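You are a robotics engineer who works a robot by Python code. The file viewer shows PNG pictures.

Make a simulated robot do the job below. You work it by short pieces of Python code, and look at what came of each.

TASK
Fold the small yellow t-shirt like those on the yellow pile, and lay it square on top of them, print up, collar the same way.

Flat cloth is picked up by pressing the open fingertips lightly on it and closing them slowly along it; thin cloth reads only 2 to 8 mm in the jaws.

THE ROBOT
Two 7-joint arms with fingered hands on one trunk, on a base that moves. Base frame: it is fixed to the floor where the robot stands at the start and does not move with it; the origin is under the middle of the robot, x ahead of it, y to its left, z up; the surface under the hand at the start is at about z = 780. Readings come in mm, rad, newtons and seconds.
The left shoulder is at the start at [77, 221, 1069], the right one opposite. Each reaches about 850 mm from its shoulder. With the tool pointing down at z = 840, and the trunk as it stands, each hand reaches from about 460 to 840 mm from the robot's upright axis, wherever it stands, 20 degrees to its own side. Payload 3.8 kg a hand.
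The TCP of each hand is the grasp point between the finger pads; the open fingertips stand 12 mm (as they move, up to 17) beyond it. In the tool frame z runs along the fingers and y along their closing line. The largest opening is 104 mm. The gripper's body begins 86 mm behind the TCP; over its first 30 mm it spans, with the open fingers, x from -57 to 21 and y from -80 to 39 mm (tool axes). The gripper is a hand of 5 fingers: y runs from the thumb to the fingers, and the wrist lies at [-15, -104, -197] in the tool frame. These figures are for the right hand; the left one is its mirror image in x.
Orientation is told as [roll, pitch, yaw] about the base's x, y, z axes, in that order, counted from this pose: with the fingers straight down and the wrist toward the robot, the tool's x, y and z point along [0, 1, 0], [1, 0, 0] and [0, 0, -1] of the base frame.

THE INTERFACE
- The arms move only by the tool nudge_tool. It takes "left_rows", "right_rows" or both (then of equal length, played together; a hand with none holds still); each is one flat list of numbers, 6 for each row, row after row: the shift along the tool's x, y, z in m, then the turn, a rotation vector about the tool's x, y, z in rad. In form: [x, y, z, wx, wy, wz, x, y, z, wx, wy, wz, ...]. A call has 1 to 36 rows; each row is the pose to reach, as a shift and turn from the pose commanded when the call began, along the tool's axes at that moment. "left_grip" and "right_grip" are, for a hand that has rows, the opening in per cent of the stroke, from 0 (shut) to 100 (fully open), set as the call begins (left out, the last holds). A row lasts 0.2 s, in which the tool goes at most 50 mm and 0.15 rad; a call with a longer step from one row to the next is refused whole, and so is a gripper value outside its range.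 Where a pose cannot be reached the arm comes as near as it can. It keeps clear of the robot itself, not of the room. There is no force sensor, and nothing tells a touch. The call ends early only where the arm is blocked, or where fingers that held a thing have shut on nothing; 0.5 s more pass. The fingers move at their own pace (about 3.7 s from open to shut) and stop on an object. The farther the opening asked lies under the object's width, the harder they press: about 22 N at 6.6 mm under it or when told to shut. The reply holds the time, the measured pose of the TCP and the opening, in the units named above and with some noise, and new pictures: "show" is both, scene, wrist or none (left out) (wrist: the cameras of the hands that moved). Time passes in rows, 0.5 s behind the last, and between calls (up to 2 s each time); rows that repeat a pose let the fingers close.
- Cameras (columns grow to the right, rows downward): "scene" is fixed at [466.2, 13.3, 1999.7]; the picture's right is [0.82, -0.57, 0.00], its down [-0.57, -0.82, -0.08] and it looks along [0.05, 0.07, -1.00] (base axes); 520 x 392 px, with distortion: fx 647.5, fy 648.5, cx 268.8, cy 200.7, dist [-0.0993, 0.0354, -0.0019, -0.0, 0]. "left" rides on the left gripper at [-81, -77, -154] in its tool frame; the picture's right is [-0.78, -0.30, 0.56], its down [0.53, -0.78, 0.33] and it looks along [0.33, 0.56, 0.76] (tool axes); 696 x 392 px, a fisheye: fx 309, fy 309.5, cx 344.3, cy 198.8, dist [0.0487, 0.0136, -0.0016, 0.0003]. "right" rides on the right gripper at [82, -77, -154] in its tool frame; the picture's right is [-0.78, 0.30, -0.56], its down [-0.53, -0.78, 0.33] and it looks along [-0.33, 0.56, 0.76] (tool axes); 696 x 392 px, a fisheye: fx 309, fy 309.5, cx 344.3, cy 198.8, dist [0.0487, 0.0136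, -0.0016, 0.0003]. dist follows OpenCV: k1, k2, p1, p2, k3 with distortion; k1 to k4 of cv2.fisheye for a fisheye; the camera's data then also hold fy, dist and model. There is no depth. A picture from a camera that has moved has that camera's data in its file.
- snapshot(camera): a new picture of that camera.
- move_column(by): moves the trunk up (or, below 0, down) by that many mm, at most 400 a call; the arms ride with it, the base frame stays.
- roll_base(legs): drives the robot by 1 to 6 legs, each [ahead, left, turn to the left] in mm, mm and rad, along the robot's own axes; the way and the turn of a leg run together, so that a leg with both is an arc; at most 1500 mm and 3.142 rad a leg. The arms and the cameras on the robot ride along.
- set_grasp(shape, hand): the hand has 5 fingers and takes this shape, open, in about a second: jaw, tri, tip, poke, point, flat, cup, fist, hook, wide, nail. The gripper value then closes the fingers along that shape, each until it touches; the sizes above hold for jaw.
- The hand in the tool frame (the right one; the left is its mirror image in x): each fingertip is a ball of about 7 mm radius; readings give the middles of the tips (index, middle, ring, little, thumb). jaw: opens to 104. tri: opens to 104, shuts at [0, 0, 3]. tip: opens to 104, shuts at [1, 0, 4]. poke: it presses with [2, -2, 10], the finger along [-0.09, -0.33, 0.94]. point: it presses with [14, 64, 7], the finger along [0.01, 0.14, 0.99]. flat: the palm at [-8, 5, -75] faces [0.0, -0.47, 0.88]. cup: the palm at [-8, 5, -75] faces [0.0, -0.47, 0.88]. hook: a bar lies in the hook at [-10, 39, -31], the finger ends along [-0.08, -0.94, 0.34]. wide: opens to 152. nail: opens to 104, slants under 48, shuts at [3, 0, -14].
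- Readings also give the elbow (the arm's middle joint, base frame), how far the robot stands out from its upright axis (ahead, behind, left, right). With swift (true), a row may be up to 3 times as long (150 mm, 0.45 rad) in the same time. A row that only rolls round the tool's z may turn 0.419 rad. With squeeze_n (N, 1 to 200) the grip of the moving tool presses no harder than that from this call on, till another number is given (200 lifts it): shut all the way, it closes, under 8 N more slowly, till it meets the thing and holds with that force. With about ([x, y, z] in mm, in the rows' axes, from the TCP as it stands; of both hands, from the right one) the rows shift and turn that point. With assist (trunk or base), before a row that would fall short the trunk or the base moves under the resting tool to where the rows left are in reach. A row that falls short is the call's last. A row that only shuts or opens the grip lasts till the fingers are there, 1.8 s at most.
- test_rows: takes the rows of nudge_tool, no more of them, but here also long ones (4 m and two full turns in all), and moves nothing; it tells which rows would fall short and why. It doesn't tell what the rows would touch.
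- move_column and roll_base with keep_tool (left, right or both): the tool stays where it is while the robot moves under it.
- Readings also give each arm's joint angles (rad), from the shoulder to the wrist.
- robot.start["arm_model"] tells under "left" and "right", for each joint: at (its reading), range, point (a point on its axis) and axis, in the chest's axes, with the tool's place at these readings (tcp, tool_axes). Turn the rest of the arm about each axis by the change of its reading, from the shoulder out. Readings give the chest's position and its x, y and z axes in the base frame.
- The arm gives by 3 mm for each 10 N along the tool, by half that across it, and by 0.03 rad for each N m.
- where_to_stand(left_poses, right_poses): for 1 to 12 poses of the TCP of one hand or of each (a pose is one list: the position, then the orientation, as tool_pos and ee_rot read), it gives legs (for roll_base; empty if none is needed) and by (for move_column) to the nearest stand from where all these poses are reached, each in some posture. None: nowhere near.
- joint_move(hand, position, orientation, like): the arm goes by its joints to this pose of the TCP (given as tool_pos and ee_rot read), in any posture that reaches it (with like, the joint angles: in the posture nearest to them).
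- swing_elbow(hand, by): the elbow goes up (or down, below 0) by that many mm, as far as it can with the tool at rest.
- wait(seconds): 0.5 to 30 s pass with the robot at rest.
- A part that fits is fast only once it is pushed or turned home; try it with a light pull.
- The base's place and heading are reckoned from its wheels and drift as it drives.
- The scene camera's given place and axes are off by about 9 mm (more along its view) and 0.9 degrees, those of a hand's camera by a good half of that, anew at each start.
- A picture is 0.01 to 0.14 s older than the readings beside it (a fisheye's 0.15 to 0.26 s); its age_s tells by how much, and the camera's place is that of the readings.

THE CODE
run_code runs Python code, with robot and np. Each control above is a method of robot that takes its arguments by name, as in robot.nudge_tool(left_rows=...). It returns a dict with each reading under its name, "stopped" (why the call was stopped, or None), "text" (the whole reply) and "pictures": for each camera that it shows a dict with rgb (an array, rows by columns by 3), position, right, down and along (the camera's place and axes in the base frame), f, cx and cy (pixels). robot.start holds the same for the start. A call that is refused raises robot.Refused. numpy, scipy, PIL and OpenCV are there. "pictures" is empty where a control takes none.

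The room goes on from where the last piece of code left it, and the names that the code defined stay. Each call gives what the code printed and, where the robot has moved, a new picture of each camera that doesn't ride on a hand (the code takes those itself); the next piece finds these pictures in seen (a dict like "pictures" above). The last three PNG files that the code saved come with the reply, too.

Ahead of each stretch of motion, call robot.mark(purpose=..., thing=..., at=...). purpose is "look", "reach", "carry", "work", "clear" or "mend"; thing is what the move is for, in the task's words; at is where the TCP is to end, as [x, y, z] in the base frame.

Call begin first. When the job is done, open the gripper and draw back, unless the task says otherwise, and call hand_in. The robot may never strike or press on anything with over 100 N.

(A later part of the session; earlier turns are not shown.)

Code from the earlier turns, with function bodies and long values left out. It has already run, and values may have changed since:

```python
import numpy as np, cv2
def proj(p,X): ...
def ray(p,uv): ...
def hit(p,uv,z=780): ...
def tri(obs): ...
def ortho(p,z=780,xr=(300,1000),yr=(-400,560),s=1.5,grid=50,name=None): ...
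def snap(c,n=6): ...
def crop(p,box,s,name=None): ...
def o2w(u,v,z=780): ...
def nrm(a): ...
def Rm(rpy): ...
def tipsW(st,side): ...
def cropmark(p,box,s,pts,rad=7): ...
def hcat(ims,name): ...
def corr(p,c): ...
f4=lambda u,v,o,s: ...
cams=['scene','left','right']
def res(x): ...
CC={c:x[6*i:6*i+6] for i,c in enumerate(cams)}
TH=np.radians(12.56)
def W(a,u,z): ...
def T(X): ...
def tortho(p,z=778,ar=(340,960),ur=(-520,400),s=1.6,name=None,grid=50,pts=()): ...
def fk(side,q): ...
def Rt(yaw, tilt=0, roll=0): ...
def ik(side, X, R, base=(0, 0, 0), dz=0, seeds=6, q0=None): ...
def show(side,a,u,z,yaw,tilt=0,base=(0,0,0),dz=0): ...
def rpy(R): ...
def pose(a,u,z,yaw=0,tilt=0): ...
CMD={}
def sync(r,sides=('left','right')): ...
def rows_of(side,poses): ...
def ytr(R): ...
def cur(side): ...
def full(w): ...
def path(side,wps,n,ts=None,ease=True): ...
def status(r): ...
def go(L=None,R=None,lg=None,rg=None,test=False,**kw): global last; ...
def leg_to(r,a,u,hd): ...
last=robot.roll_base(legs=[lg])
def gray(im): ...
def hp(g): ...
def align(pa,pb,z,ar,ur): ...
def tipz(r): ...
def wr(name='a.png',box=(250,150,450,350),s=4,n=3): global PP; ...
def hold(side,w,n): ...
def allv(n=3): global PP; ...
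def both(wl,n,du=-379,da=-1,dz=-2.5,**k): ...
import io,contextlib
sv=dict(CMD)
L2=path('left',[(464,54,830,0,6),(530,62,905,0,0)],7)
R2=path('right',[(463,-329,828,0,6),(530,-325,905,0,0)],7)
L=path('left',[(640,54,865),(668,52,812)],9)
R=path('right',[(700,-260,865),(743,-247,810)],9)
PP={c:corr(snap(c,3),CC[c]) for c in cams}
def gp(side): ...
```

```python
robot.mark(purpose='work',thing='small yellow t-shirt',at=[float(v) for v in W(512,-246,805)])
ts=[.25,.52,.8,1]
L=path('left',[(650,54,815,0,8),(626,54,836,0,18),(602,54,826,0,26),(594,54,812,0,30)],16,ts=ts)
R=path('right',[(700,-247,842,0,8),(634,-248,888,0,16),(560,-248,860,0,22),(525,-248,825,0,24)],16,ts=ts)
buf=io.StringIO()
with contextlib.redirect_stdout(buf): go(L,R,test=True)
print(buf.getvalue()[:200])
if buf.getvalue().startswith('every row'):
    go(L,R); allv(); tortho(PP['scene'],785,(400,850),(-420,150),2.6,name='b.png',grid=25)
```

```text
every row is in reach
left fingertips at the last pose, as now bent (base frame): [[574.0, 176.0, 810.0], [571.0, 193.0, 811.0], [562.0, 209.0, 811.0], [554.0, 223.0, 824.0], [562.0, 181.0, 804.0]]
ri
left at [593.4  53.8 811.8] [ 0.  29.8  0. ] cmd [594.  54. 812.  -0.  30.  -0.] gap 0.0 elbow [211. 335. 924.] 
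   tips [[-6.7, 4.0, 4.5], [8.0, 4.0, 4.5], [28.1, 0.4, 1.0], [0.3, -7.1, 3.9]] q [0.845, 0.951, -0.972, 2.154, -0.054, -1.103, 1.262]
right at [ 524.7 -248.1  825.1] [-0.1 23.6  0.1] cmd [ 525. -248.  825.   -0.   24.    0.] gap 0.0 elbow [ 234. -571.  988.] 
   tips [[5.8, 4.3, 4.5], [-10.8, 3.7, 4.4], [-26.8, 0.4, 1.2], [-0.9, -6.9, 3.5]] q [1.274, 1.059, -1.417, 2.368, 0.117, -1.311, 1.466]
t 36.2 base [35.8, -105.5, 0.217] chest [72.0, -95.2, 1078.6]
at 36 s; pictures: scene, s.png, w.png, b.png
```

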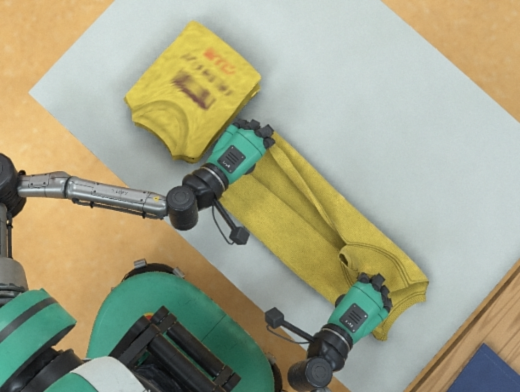

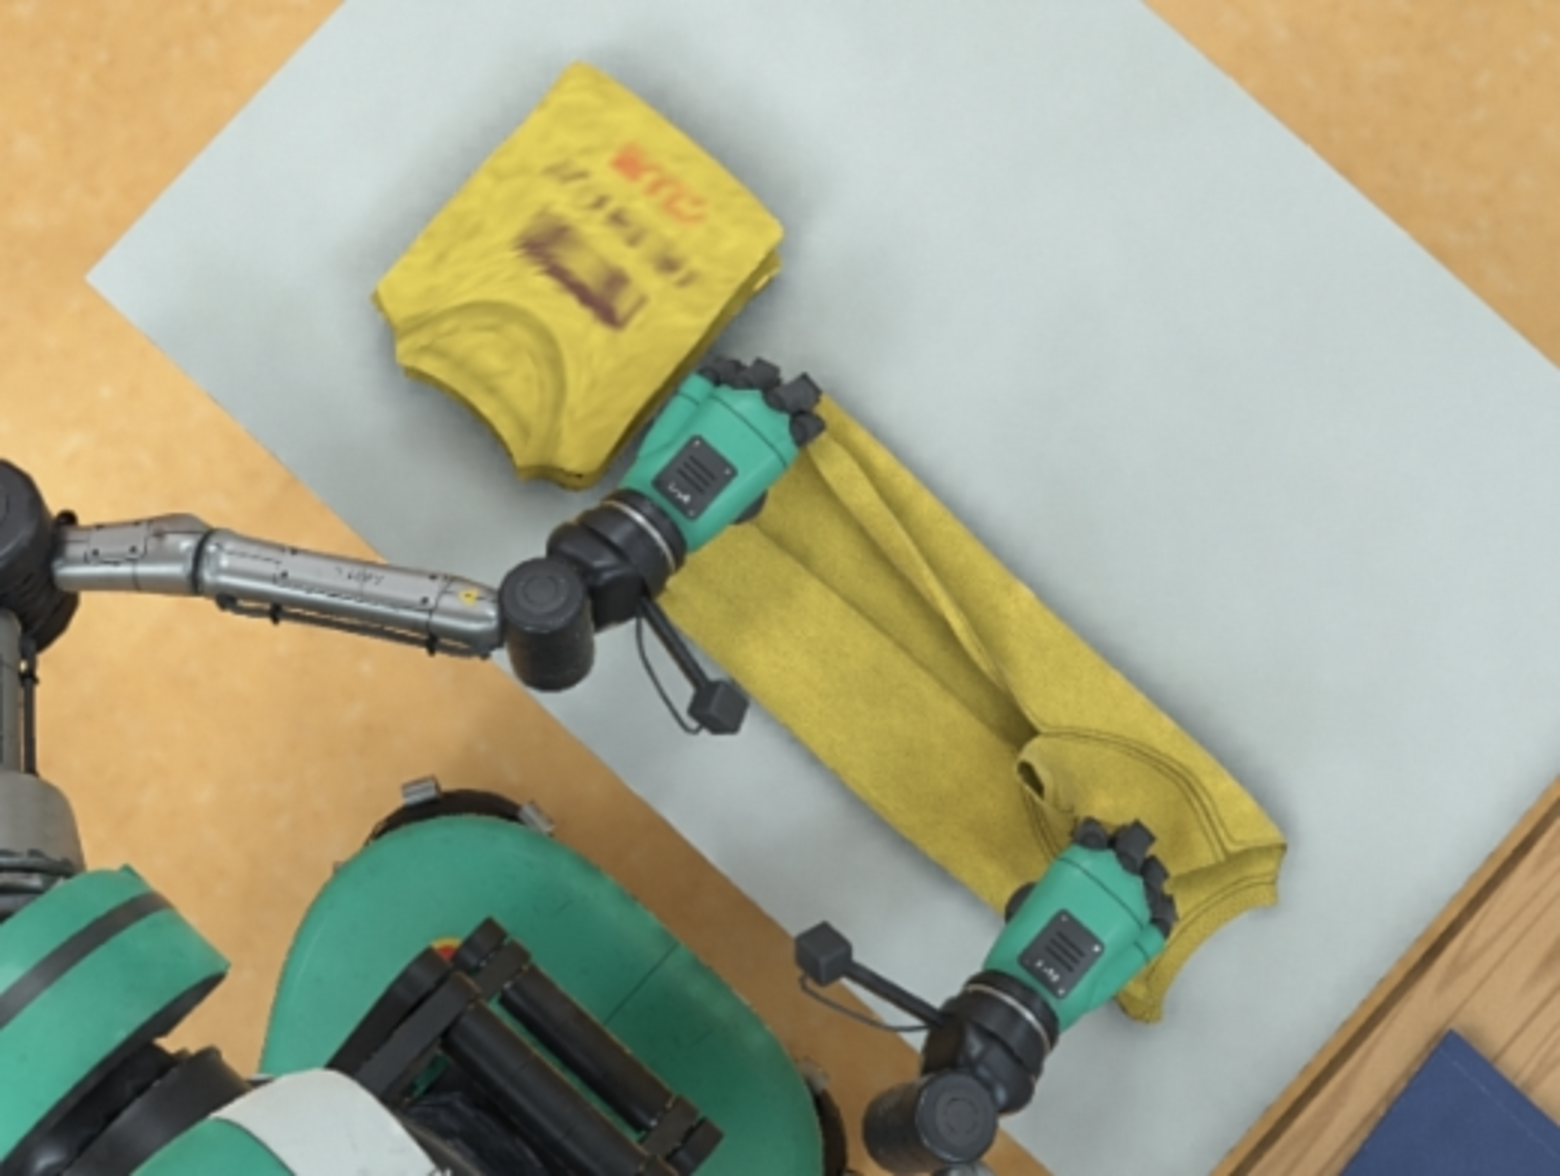

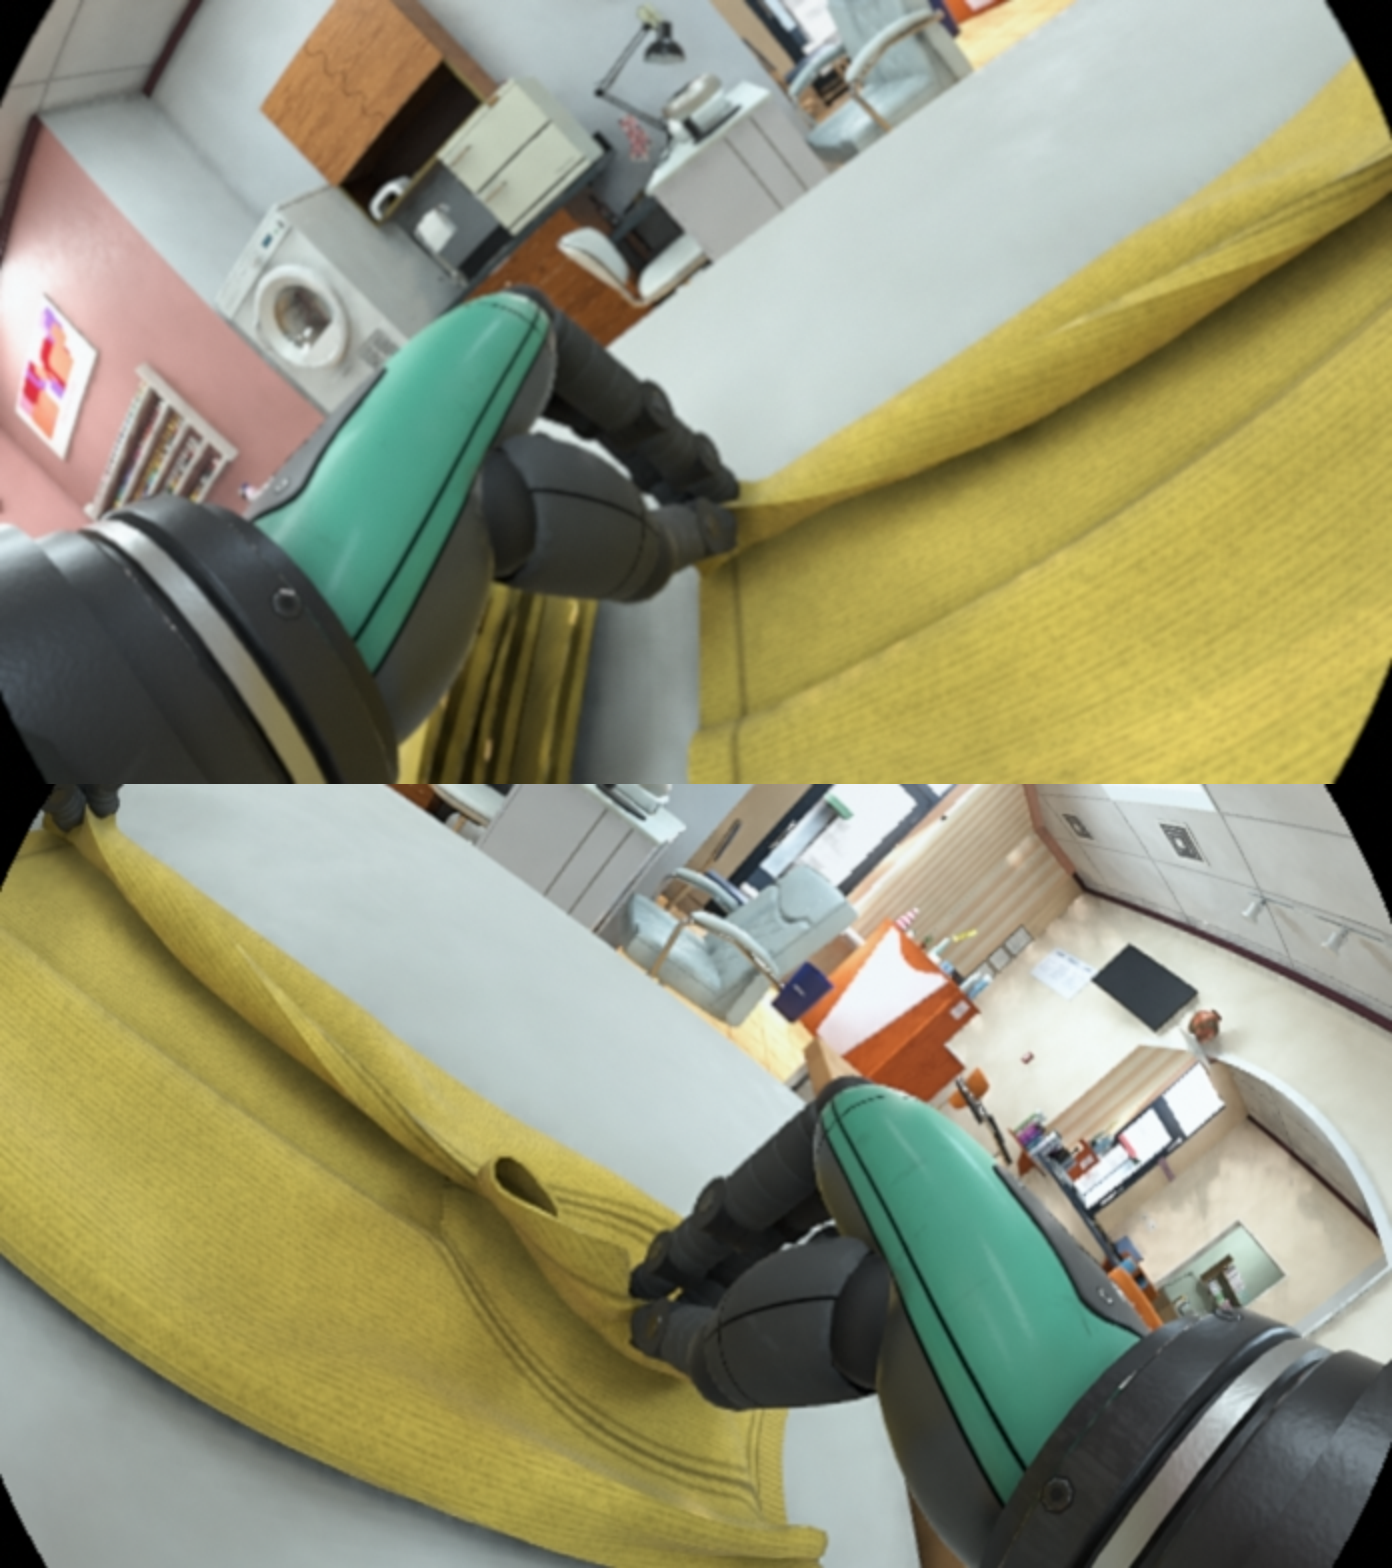

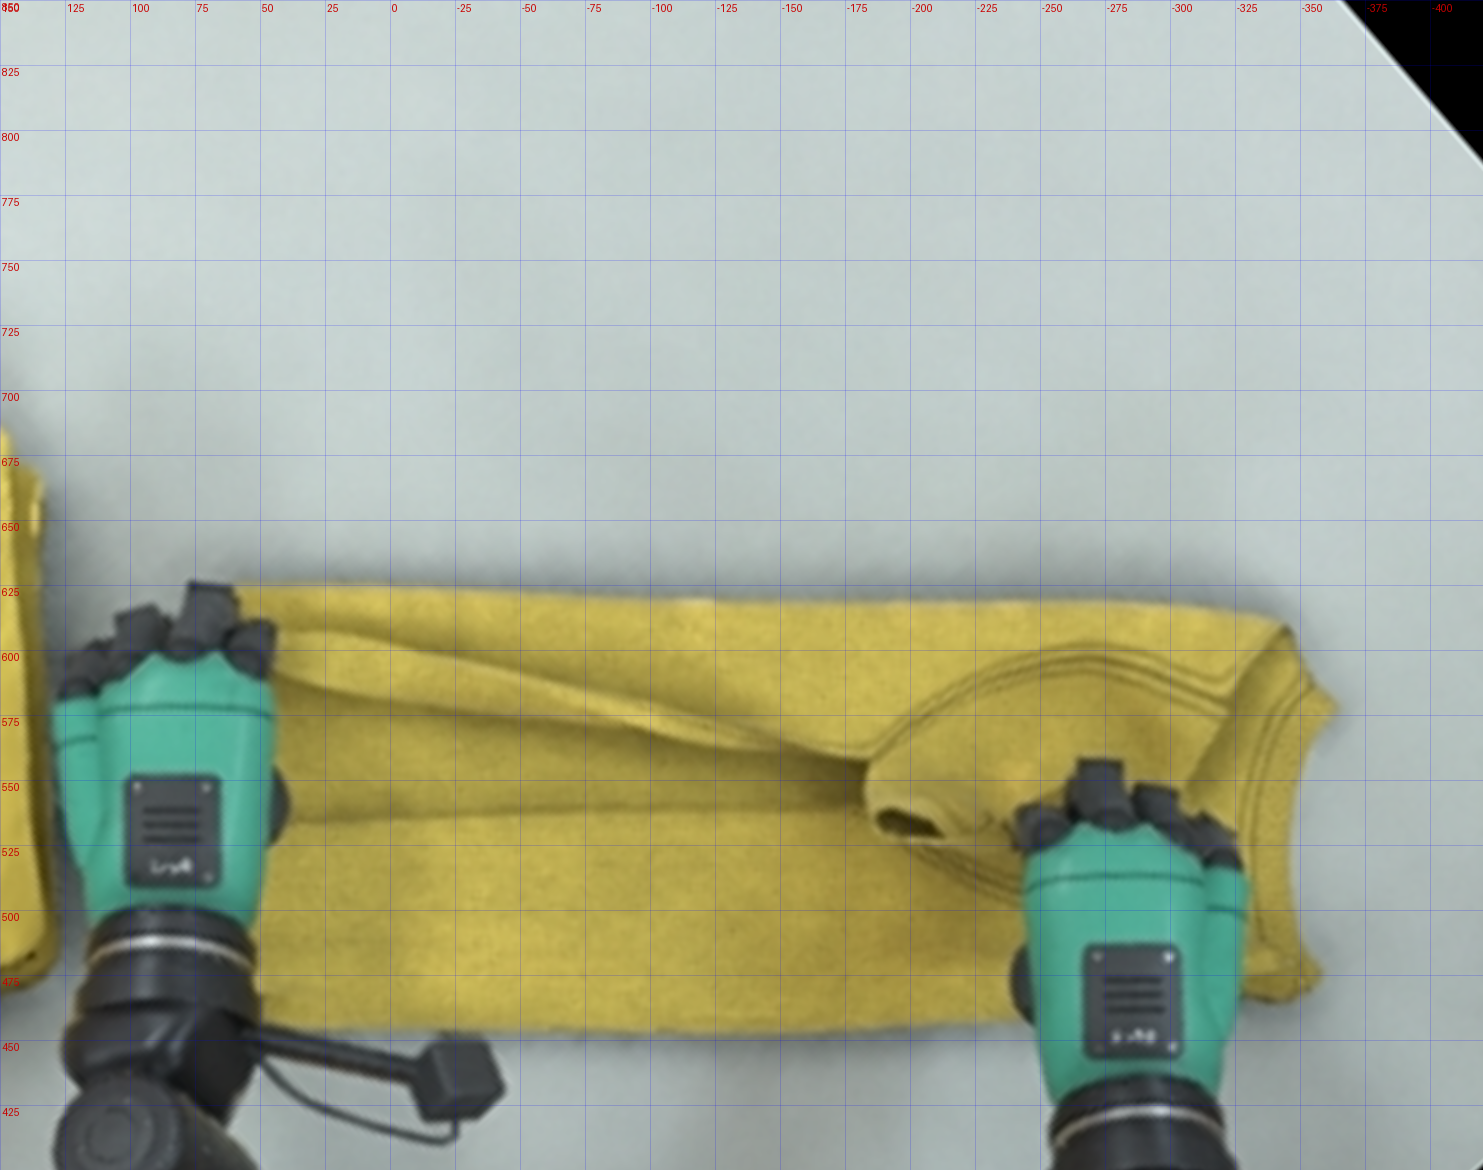

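```python
go(path('left',[(585,54,803,0,30)],3),path('right',[(515,-248,806,0,22)],3))
robot.mark(purpose='clear',thing='small yellow t-shirt',at=[float(v) for v in W(490,-248,880)])
ts=[.4,.7,1]
L=path('left',[(578,54,808,0,30),(555,54,822,0,25),(545,56,880,0,12)],11,ts=ts,ease=False)
R=path('right',[(508,-248,811,0,20),(488,-248,826,0,14),(482,-240,885,0,4)],11,ts=ts,ease=False)
go(L,R,lg=30,rg=30); allv(); tortho(PP['scene'],785,(400,850),(-420,150),2.6,name='b.png',grid=25)
```

```text
left at [585.3  53.6 803.2] [-0.1 29.8  0.1] cmd [585.  54. 803.  -0.  30.  -0.] gap 0.0 elbow [206. 337. 922.] 
   tips [[-6.7, 4.0, 4.5], [8.0, 4.0, 4.5], [28.1, 0.4, 1.0], [0.3, -7.1, 3.9]] q [0.815, 0.962, -0.977, 2.169, -0.087, -1.101, 1.285]
right at [ 515.4 -248.4  805.8] [-0.1 22.1  0.2] cmd [ 515. -248.  806.   -0.   22.   -0.] gap 0.0 elbow [ 230. -571.  982.] 
   tips [[5.8, 4.3, 4.5], [-10.8, 3.7, 4.4], [-26.8, 0.4, 1.2], [-0.9, -6.9, 3.5]] q [1.236, 1.061, -1.436, 2.367, 0.089, -1.304, 1.484]
t 37.2 base [35.8, -105.5, 0.217] chest [71.9, -95.3, 1078.6]
left at [544.6  55.5 880. ] [-0.1 11.9  0.1] cmd [545.  56. 880.   0.  12.   0.] gap 31.6 elbow [237. 341. 960.] 
   tips [[-5.8, 22.3, 4.1], [11.2, 23.6, 3.7], [26.4, 23.3, 0.4], [-0.3, -24.5, 2.7]] q [1.061, 0.972, -0.841, 2.272, 0.56, -1.452, 1.037]
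right at [ 482.1 -240.3  885.1] [ 0.2  4.1 -0.1] cmd [ 482. -240.  885.   -0.    4.    0.] gap 32.6 elbow [ 260. -563. 1022.] 
   tips [[6.1, 23.4, 4.2], [-10.7, 23.0, 4.5], [-27.7, 22.7, 0.0], [-0.1, -23.6, 2.7]] q [1.48, 1.009, -1.227, 2.382, 0.805, -1.546, 1.279]
t 40.0 base [35.8, -105.5, 0.217] chest [71.7, -95.3, 1078.8]
at 40 s; pictures: scene, s.png, w.png, b.png
```

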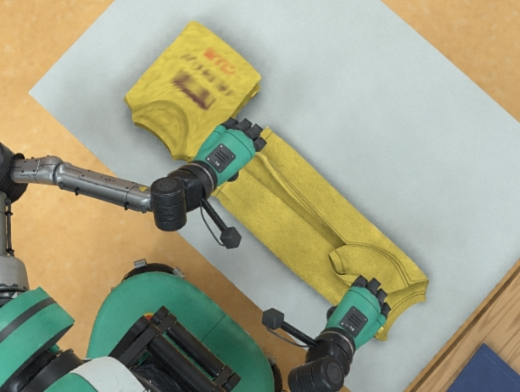

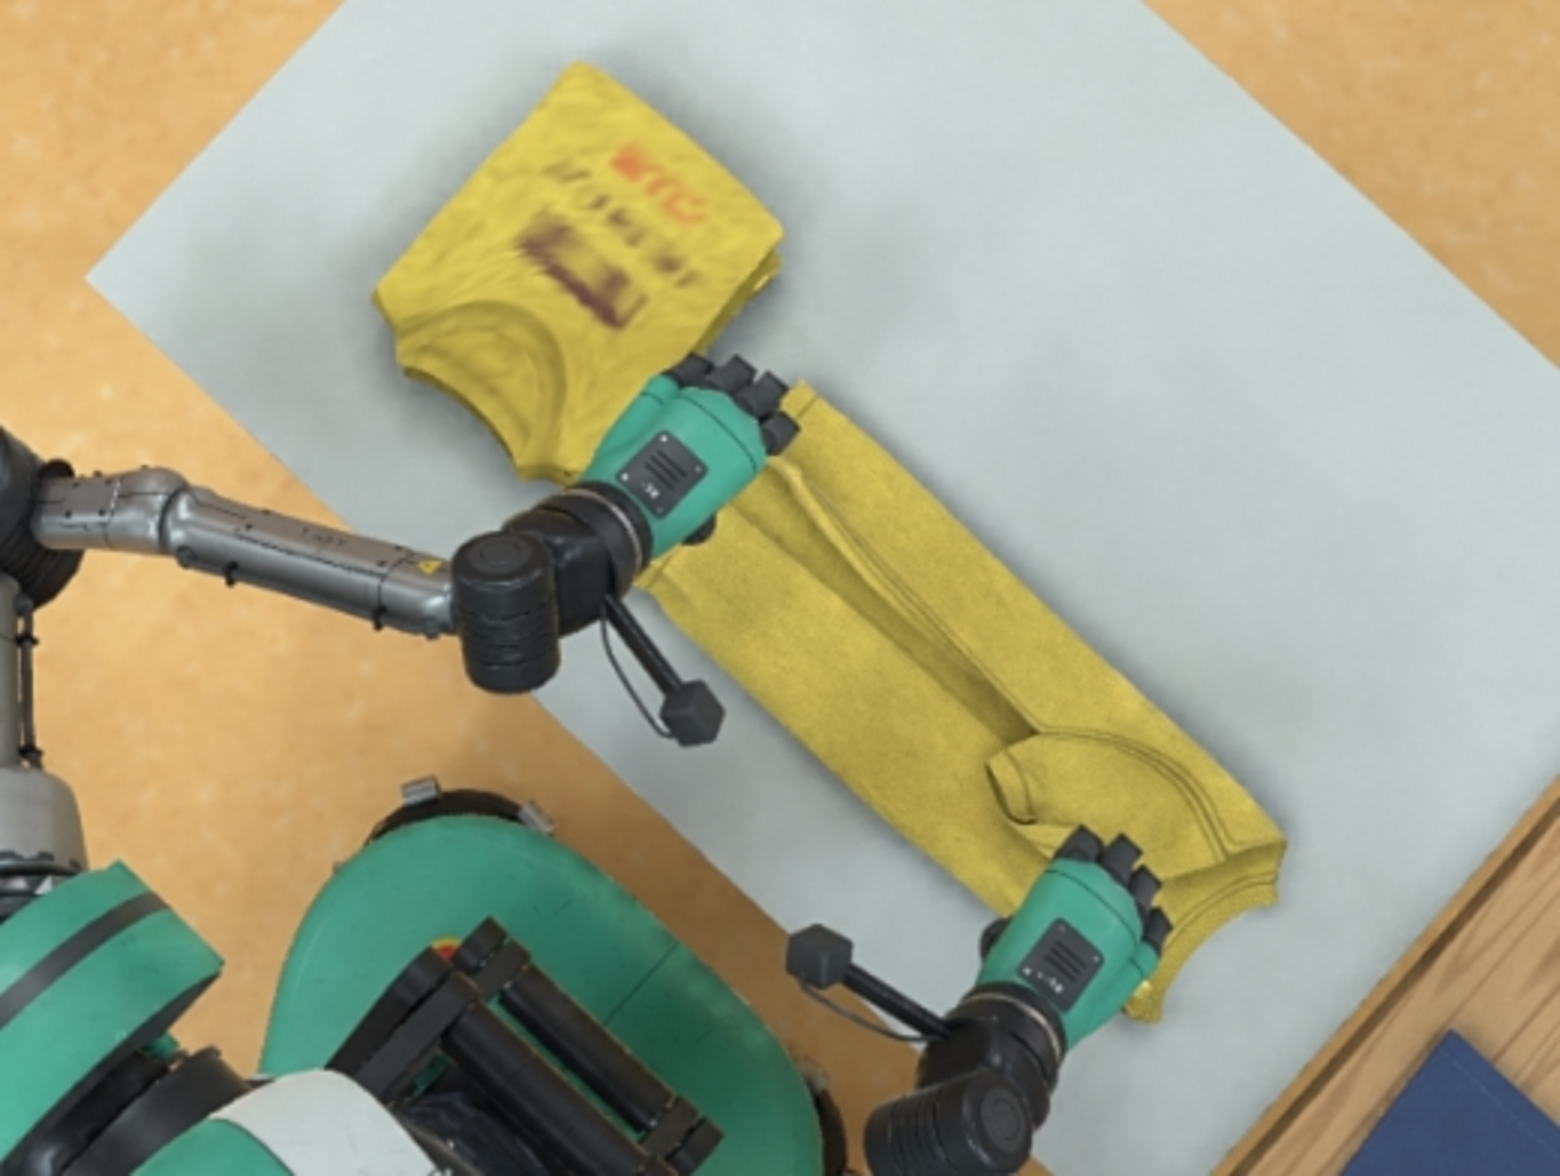

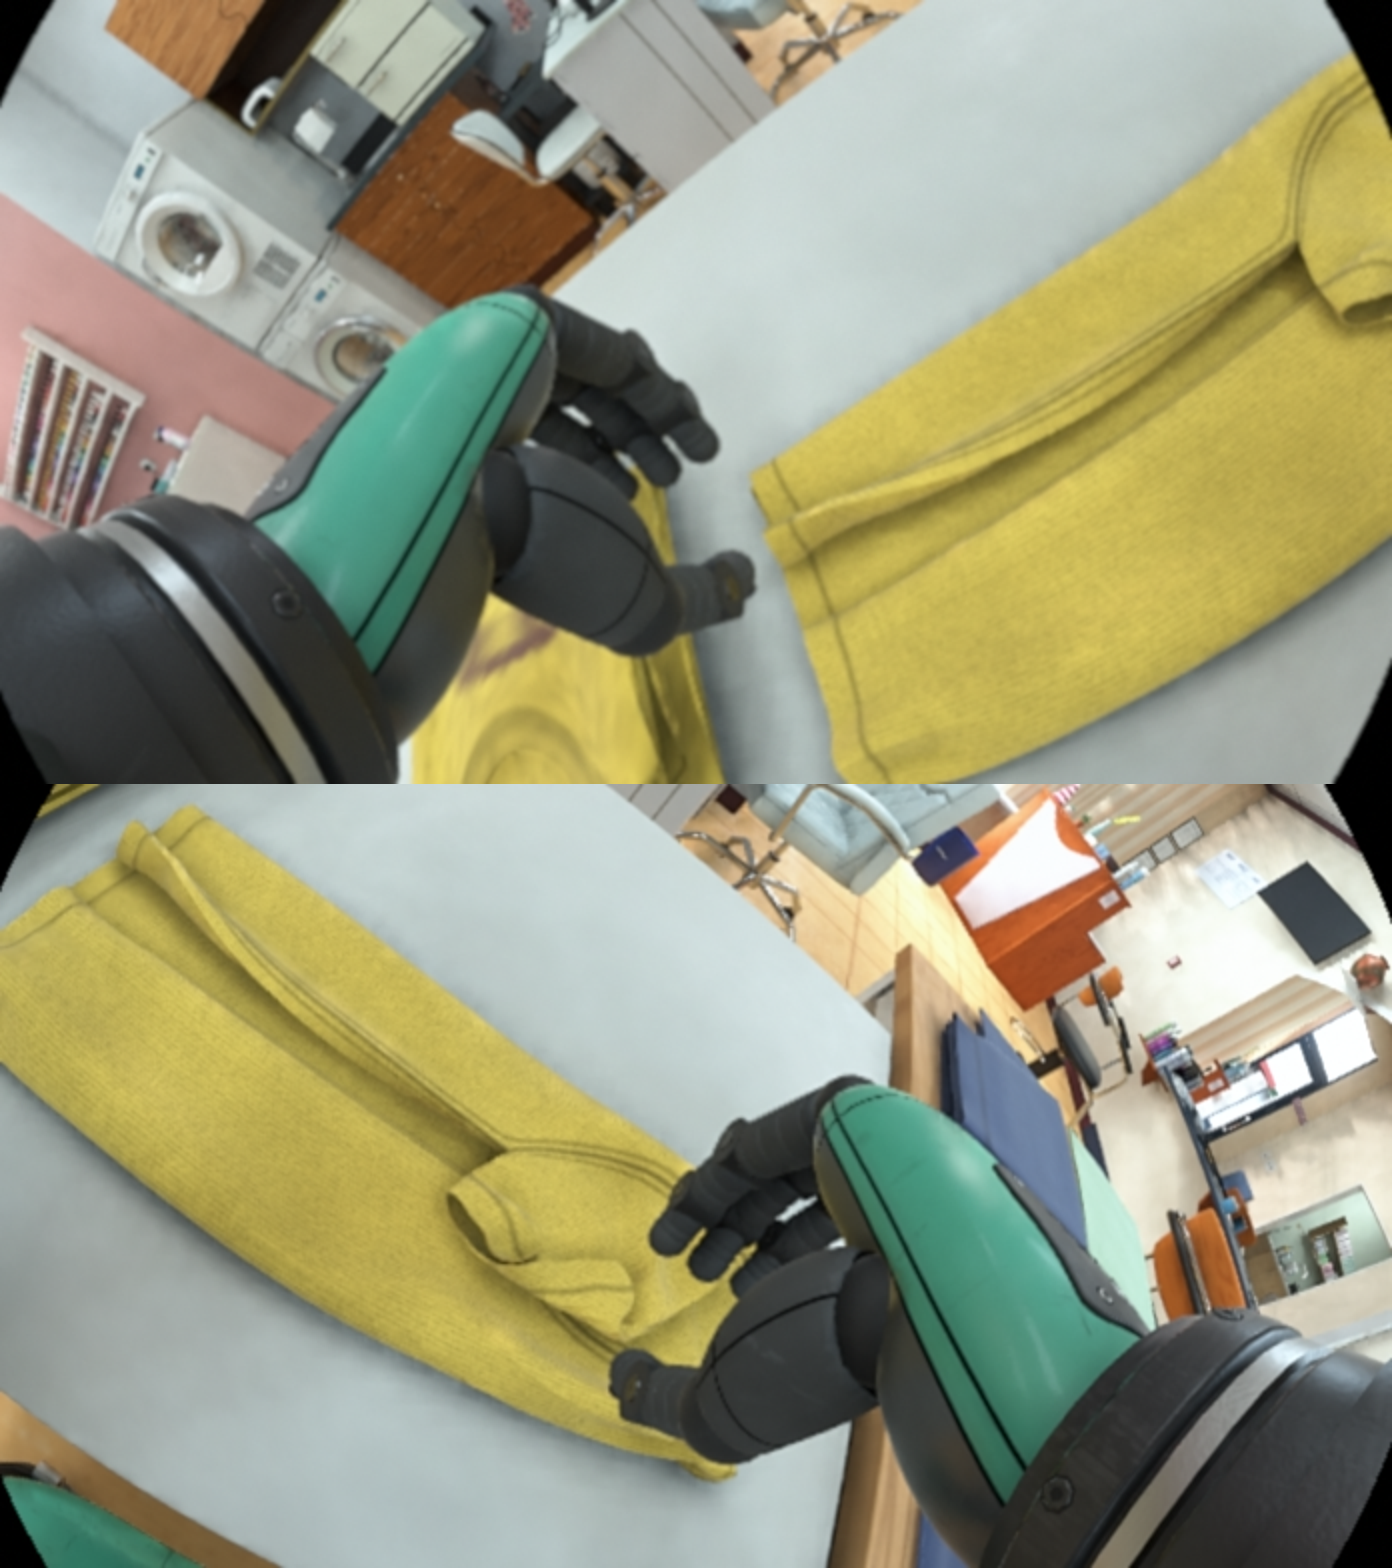

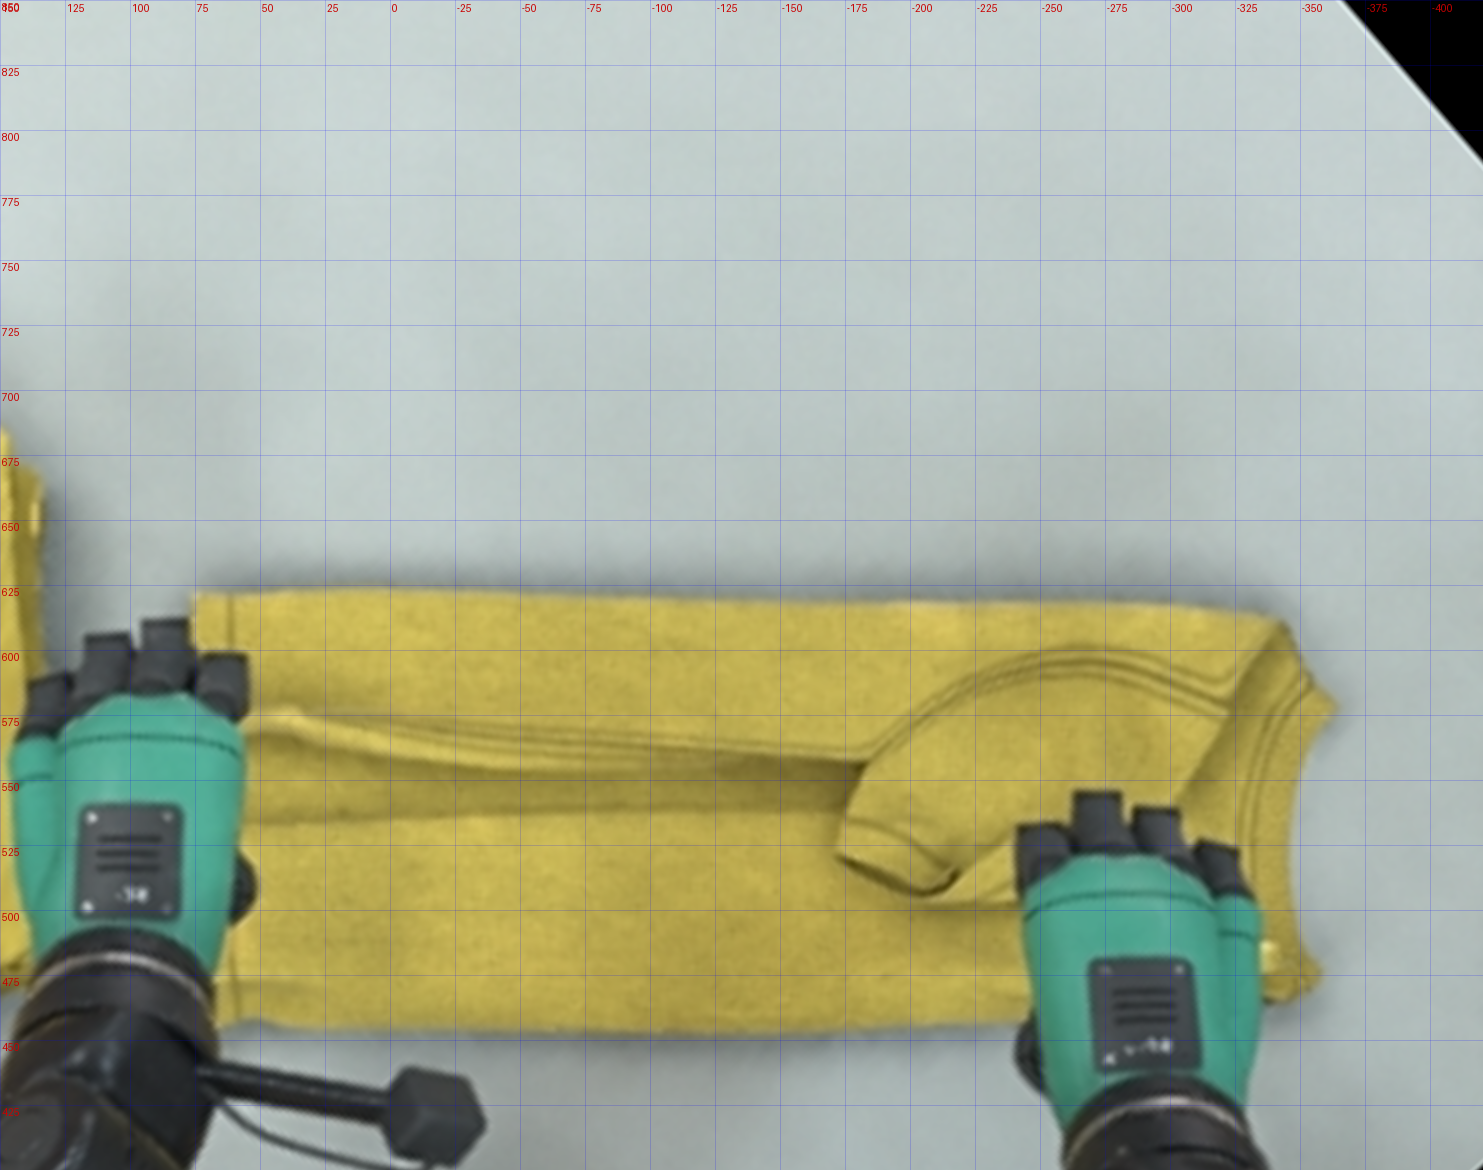

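```python
def sh(side,w,base=(11,-110,0),q0=None):
    w=full(w); b=np.r_[W(base[0],base[1],0)[:2],TH+np.radians(base[2])]
    r=ik(side,W(*w[:3]),Rt(*w[3:]),b,q0=q0)
    print(side[0],w.tolist(),base,'err %.1f mar %.2f'%(r['err'],r['mar']),r['q'].round(2),T(r['elbow']).round())
print('step 3, left far')
for u,z,t in((55,790,0),(-140,960,10),(-320,810,25)):
    sh('left',(600,u,z,-80,-t)); sh('right',(475,u,z,80,t))
print('step 3, left near')
for u,z,t in((55,790,0),(-140,960,10),(-320,810,25)):
    sh('left',(485,u,z,-90,-t)); sh('right',(595,u,z,90,t))
print('step 4 pick')
for b in [(10,0,-25),(10,60,-25),(10,60,-35),(30,120,-35),(10,60,-15),(10,-110,0)]:
    sh('left',(600,-160,795,-105,10,-10),b); sh('right',(475,-160,795,-75,10,10),b);sh('left',(600,-160,1060,-105,10,-10),b); sh('right',(475,-160,1060,-75,10,10),b)
print('step 4 place')
for b in [(-20,130,0),(-20,200,0),(0,130,-10)]:
    sh('left',(440,280,1050,-12,0,-12),b); sh('right',(440,155,1050,18,0,12),b);sh('left',(670,285,840,-12,-20,-18),b); sh('right',(670,160,840,18,-20,18),b)
```

```text
step 3, left far
l [600.0, 55.0, 790.0, -80.0, 0.0, 0.0] (11, -110, 0) err 0.0 mar 0.68 [ 1.22  0.71 -0.9   1.37  1.61 -1.33 -0.95] [294. 285. 954.]
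r [475.0, 55.0, 790.0, 80.0, 0.0, 0.0] (11, -110, 0) err 0.0 mar 0.60 [ 1.43  0.2  -1.38  1.56  1.25 -1.03 -0.1 ] [ 361. -360.  966.]
l [600.0, -140.0, 960.0, -80.0, -10.0, 0.0] (11, -110, 0) err 0.0 mar 0.39 [ 1.65  0.16 -0.95  1.13  1.39 -1.61 -0.51] [ 379.  133. 1041.]
r [475.0, -140.0, 960.0, 80.0, 10.0, 0.0] (11, -110, 0) err 0.0 mar 0.52 [ 1.41  0.81 -0.92  1.99  1.71 -1.22 -0.32] [ 296. -526. 1002.]
l [600.0, -320.0, 810.0, -80.0, -25.0, 0.0] (11, -110, 0) err 37.9 mar 0.00 [ 1.73 -0.4  -1.57  0.49  1.6  -1.2  -0.52] [ 344.  -30. 1050.]
r [475.0, -320.0, 810.0, 80.0, 25.0, 0.0] (11, -110, 0) err 0.0 mar 0.41 [ 0.96  1.35 -0.99  1.83  2.45 -0.93 -1.45] [ 158. -611. 1015.]
step 3, left near
l [485.0, 55.0, 790.0, -90.0, 0.0, 0.0] (11, -110, 0) err 0.0 mar 0.65 [ 0.93  0.94 -0.73  1.84  1.64 -1.36 -0.93] [226. 335. 939.]
r [595.0, 55.0, 790.0, 90.0, 0.0, 0.0] (11, -110, 0) err 0.0 mar 0.29 [ 1.53 -0.11 -1.3   0.75  1.64 -1.11 -0.86] [ 366. -271. 1000.]
l [485.0, -140.0, 960.0, -90.0, -10.0, 0.0] (11, -110, 0) err 0.0 mar 0.33 [ 1.53  0.32 -0.93  1.66  1.49 -1.68 -0.33] [ 366.  180. 1007.]
r [595.0, -140.0, 960.0, 90.0, 10.0, 0.0] (11, -110, 0) err 0.0 mar 0.57 [ 1.53  0.47 -0.92  1.3   1.79 -1.43 -0.81] [ 353. -443. 1014.]
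l [485.0, -320.0, 810.0, -90.0, -25.0, 0.0] (11, -110, 0) err 0.0 mar 0.06 [ 1.7  -0.35 -1.54  0.85  1.53 -1.36 -0.39] [ 351.  -15. 1042.]
r [595.0, -320.0, 810.0, 90.0, 25.0, 0.0] (11, -110, 0) err 0.0 mar 0.58 [ 1.28  0.82 -1.04  1.08  2.28 -1.39 -1.54] [ 283. -527.  973.]
step 4 pick
l [600.0, -160.0, 795.0, -105.0, 10.0, -10.0] (10, 0, -25) err 0.0 mar 0.67 [ 1.3   0.54 -0.96  1.09  1.83 -1.34 -1.02] [444. 185. 957.]
r [475.0, -160.0, 795.0, -75.0, 10.0, 10.0] (10, 0, -25) err 0.0 mar 0.29 [ 2.01 -0.09 -2.04  1.67  1.19 -1.71  2.69] [ 267. -306. 1116.]
l [600.0, -160.0, 1060.0, -105.0, 10.0, -10.0] (10, 0, -25) err 0.0 mar 0.30 [ 1.73  0.43 -0.78  0.99  1.81 -1.71 -0.7 ] [ 466.  146. 1069.]
r [475.0, -160.0, 1060.0, -75.0, 10.0, 10.0] (10, 0, -25) err 0.0 mar 0.28 [ 2.68 -0.02 -1.9   1.59  1.73 -1.73  2.29] [ 177. -284. 1287.]
l [600.0, -160.0, 795.0, -105.0, 10.0, -10.0] (10, 60, -25) err 0.0 mar 0.60 [ 1.3   0.29 -0.77  0.89  1.59 -1.4  -1.03] [435. 176. 949.]
r [475.0, -160.0, 795.0, -75.0, 10.0, 10.0] (10, 60, -25) err 0.0 mar 0.29 [ 1.98  0.11 -2.02  1.77  1.06 -1.71  2.62] [ 247. -301. 1107.]
l [600.0, -160.0, 1060.0, -105.0, 10.0, -10.0] (10, 60, -25) err 0.0 mar 0.31 [ 1.79  0.22 -0.73  0.75  1.67 -1.7  -0.75] [ 455.  147. 1085.]
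r [475.0, -160.0, 1060.0, -75.0, 10.0, 10.0] (10, 60, -25) err 0.0 mar 0.29 [ 2.64  0.15 -1.92  1.69  1.63 -1.71  2.24] [ 164. -273. 1280.]
l [600.0, -160.0, 795.0, -105.0, 10.0, -10.0] (10, 60, -35) err 0.0 mar 0.65 [ 1.15  0.61 -0.71  1.18  1.67 -1.35 -0.92] [460. 199. 934.]
r [475.0, -160.0, 795.0, -75.0, 10.0, 10.0] (10, 60, -35) err 0.0 mar 0.29 [ 1.89 -0.07 -1.93  1.6   0.97 -1.71  2.47] [ 211. -290. 1082.]
l [600.0, -160.0, 1060.0, -105.0, 10.0, -10.0] (10, 60, -35) err 0.0 mar 0.32 [ 1.67  0.56 -0.71  1.08  1.75 -1.68 -0.6 ] [ 491.  162. 1057.]
r [475.0, -160.0, 1060.0, -75.0, 10.0, 10.0] (10, 60, -35) err 0.0 mar 0.29 [ 2.55 -0.03 -1.8   1.52  1.55 -1.71  2.15] [ 147. -259. 1261.]
l [600.0, -160.0, 795.0, -105.0, 10.0, -10.0] (30, 120, -35) err 0.0 mar 0.80 [ 1.31  0.54 -0.97  1.09  1.78 -1.21 -0.88] [489. 225. 958.]
r [475.0, -160.0, 795.0, -75.0, 10.0, 10.0] (30, 120, -35) err 0.0 mar 0.29 [ 1.86  0.14 -1.91  1.75  0.86 -1.71  2.42] [ 198. -284. 1074.]
l [600.0, -160.0, 1060.0, -105.0, 10.0, -10.0] (30, 120, -35) err 0.0 mar 0.38 [ 1.71  0.41 -0.74  0.99  1.69 -1.62 -0.58] [ 503.  180. 1066.]
r [475.0, -160.0, 1060.0, -75.0, 10.0, 10.0] (30, 120, -35) err 0.0 mar 0.29 [ 2.51  0.17 -1.8   1.67  1.47 -1.71  2.11] [ 140. -252. 1255.]
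l [600.0, -160.0, 795.0, -105.0, 10.0, -10.0] (10, 60, -15) err 1.7 mar 0.17 [ 1.58 -0.14 -1.03  0.2   1.81 -1.39 -1.34] [ 396.  116. 1020.]
r [475.0, -160.0, 795.0, -75.0, 10.0, 10.0] (10, 60, -15) err 0.0 mar 0.27 [ 2.04  0.31 -2.1   1.93  1.1  -1.73  2.73] [ 282. -309. 1122.]
l [600.0, -160.0, 1060.0, -105.0, 10.0, -10.0] (10, 60, -15) err 9.8 mar 0.16 [ 2.02 -0.14 -1.09  0.19  1.99 -1.64 -1.04] [ 391.  119. 1144.]
r [475.0, -160.0, 1060.0, -75.0, 10.0, 10.0] (10, 60, -15) err 0.0 mar 0.24 [ 2.71  0.35 -2.02  1.85  1.65 -1.76  2.32] [ 187. -292. 1285.]
l [600.0, -160.0, 795.0, -105.0, 10.0, -10.0] (10, -110, 0) err 0.8 mar 0.17 [ 1.57 -0.15 -1.01  0.21  1.77 -1.58 -1.5 ] [ 367.   42. 1019.]
r [475.0, -160.0, 795.0, -75.0, 10.0, 10.0] (10, -110, 0) err 0.0 mar 0.00 [ 2.01  0.1  -2.05  1.79  1.37 -1.87  3.  ] [ 377. -334. 1115.]
l [600.0, -160.0, 1060.0, -105.0, 10.0, -10.0] (10, -110, 0) err 9.2 mar 0.16 [ 2.05 -0.14 -1.33  0.19  2.28 -1.8  -1.21] [ 362.   42. 1145.]
r [475.0, -160.0, 1060.0, -75.0, 10.0, 10.0] (10, -110, 0) err 0.0 mar 0.16 [ 2.79  0.1  -2.05  1.72  1.95 -1.85  2.56] [ 259. -333. 1307.]
step 4 place
l [440.0, 280.0, 1050.0, -12.0, 0.0, -12.0] (-20, 130, 0) err 0.0 mar 0.30 [ 1.44  0.95 -0.57  2.19  1.38 -1.71  0.89] [ 236.  580. 1027.]
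r [440.0, 155.0, 1050.0, 18.0, 0.0, 12.0] (-20, 130, 0) err 0.0 mar 0.46 [ 1.87  0.57 -1.11  2.02  1.32 -1.55  1.17] [ 316. -225. 1100.]
l [670.0, 285.0, 840.0, -12.0, -20.0, -18.0] (-20, 130, 0) err 0.0 mar 0.56 [ 1.48  0.33 -0.79  0.79  1.1  -1.45  0.21] [331. 427. 998.]
r [670.0, 160.0, 840.0, 18.0, -20.0, 18.0] (-20, 130, 0) err 2.2 mar 0.16 [ 1.72 -0.18 -1.1   0.2   1.33 -1.25  0.16] [ 339.  -13. 1059.]
l [440.0, 280.0, 1050.0, -12.0, 0.0, -12.0] (-20, 200, 0) err 0.0 mar 0.30 [ 1.61  0.79 -0.79  2.16  1.31 -1.71  1.07] [ 278.  613. 1047.]
r [440.0, 155.0, 1050.0, 18.0, 0.0, 12.0] (-20, 200, 0) err 0.0 mar 0.40 [ 1.8   0.78 -1.01  2.11  1.4  -1.55  1.05] [ 281. -209. 1083.]
l [670.0, 285.0, 840.0, -12.0, -20.0, -18.0] (-20, 200, 0) err 0.0 mar 0.59 [ 1.5   0.21 -0.83  0.77  1.06 -1.42  0.31] [ 339.  461. 1001.]
r [670.0, 160.0, 840.0, 18.0, -20.0, 18.0] (-20, 200, 0) err 0.0 mar 0.52 [ 1.64  0.12 -1.12  0.58  1.35 -1.32  0.23] [ 348.  -28. 1033.]
l [440.0, 280.0, 1050.0, -12.0, 0.0, -12.0] (0, 130, -10) err 0.0 mar 0.15 [ 1.13  1.3  -0.18  2.36  1.55 -1.66  0.95] [ 245.  595. 1039.]
r [440.0, 155.0, 1050.0, 18.0, 0.0, 12.0] (0, 130, -10) err 0.0 mar 0.54 [ 1.94  0.38 -1.19  1.94  1.36 -1.47  1.15] [ 296. -230. 1119.]
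l [670.0, 285.0, 840.0, -12.0, -20.0, -18.0] (0, 130, -10) err 0.0 mar 0.51 [ 1.26  0.73 -0.69  1.25  1.19 -1.5   0.39] [351. 476. 968.]
r [670.0, 160.0, 840.0, 18.0, -20.0, 18.0] (0, 130, -10) err 16.7 mar 0.04 [ 1.72 -0.36 -1.15  0.19  1.35 -1.19  0.17] [ 319.  -20. 1058.]
at 40 s; pictures: none, as the robot has not moved
```

```python
def tgo(L,R,**k):
    buf=io.StringIO()
    with contextlib.redirect_stdout(buf): go(L,R,test=True)
    t=buf.getvalue()
    if t.startswith('every row'): return go(L,R,**k)
    print(t); return None
robot.mark(purpose='reach',thing='small yellow t-shirt',at=[float(v) for v in W(474,56,790)])
L=path('left',[(505,66,875,-50,3),(476,58,845,-85,0),(474,57,822,-90,0)],18,ts=[.42,.78,1])
R=path('right',[(565,-140,888,38,0),(600,10,865,78,0),(598,56,822,90,0)],18,ts=[.4,.76,1])
if tgo(L,R,lg=26,rg=26):
    allv()
    hcat([tortho(PP['left'],786,(400,660),(-60,140),3.5,pts=gp('left')+gp('right'),grid=20),tortho(PP['right'],784,(400,660),(-60,140),3.5,pts=gp('left')+gp('right'),grid=20)],'b.png')
```

```text
Traceback (most recent call last):
  File "code28", line 11, in <module>
    if tgo(L,R,lg=26,rg=26):
       ~~~^^^^^^^^^^^^^^^^^
  File "code28", line 6, in tgo
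    if t.startswith('every row'): return go(L,R,**k)
                                         ~~^^^^^^^^^
  File "code10", line 42, in go
    r=robot.nudge_tool(**a,**kw); last=r; LOG.append(r)
Refused: row 10 steps farther than a row can; nothing moved
at 40 s; pictures: scene
```

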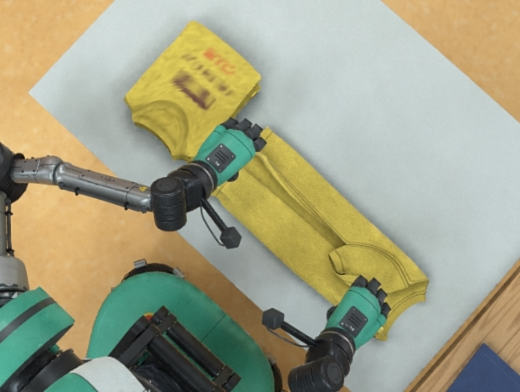

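```python
L=path('left',[(505,66,875,-47,3),(476,58,845,-82,0),(474,57,822,-90,0)],20,ts=[.44,.78,1])
R=path('right',[(565,-140,888,42,0),(600,10,865,79,0),(598,56,822,90,0)],20,ts=[.42,.76,1])
if tgo(L,R,lg=26,rg=26):
    allv()
    hcat([tortho(PP['left'],786,(400,660),(-60,140),3.5,pts=gp('left')+gp('right'),grid=20),tortho(PP['right'],784,(400,660),(-60,140),3.5,pts=gp('left')+gp('right'),grid=20)],'b.png')
```

```text
left at [473.7  56.5 821.9] [-89.9  -0.    0. ] cmd [474.  57. 822. -90.  -0.   0.] gap 27.3 elbow [225. 352. 967.] 
   tips [[-6.0, 21.1, 3.2], [10.8, 21.4, 4.0], [27.6, 20.5, -0.4], [0.3, -20.8, 2.9]] q [1.035, 1.03, -0.801, 1.916, 1.733, -1.332, -0.871]
right at [597.8  56.2 822.2] [89.7 -0.   0. ] cmd [598.  56. 822.  90.  -0.   0.] gap 26.0 elbow [ 371. -272. 1020.] 
   tips [[5.9, 20.1, 4.1], [-11.1, 20.5, 4.3], [-26.1, 22.0, 0.2], [-0.2, -20.9, 3.0]] q [1.611, -0.101, -1.344, 0.763, 1.719, -1.129, -0.831]
t 44.6 base [35.8, -105.5, 0.217] chest [71.7, -95.2, 1079.0]
at 45 s; pictures: scene, s.png, w.png, b.png
```

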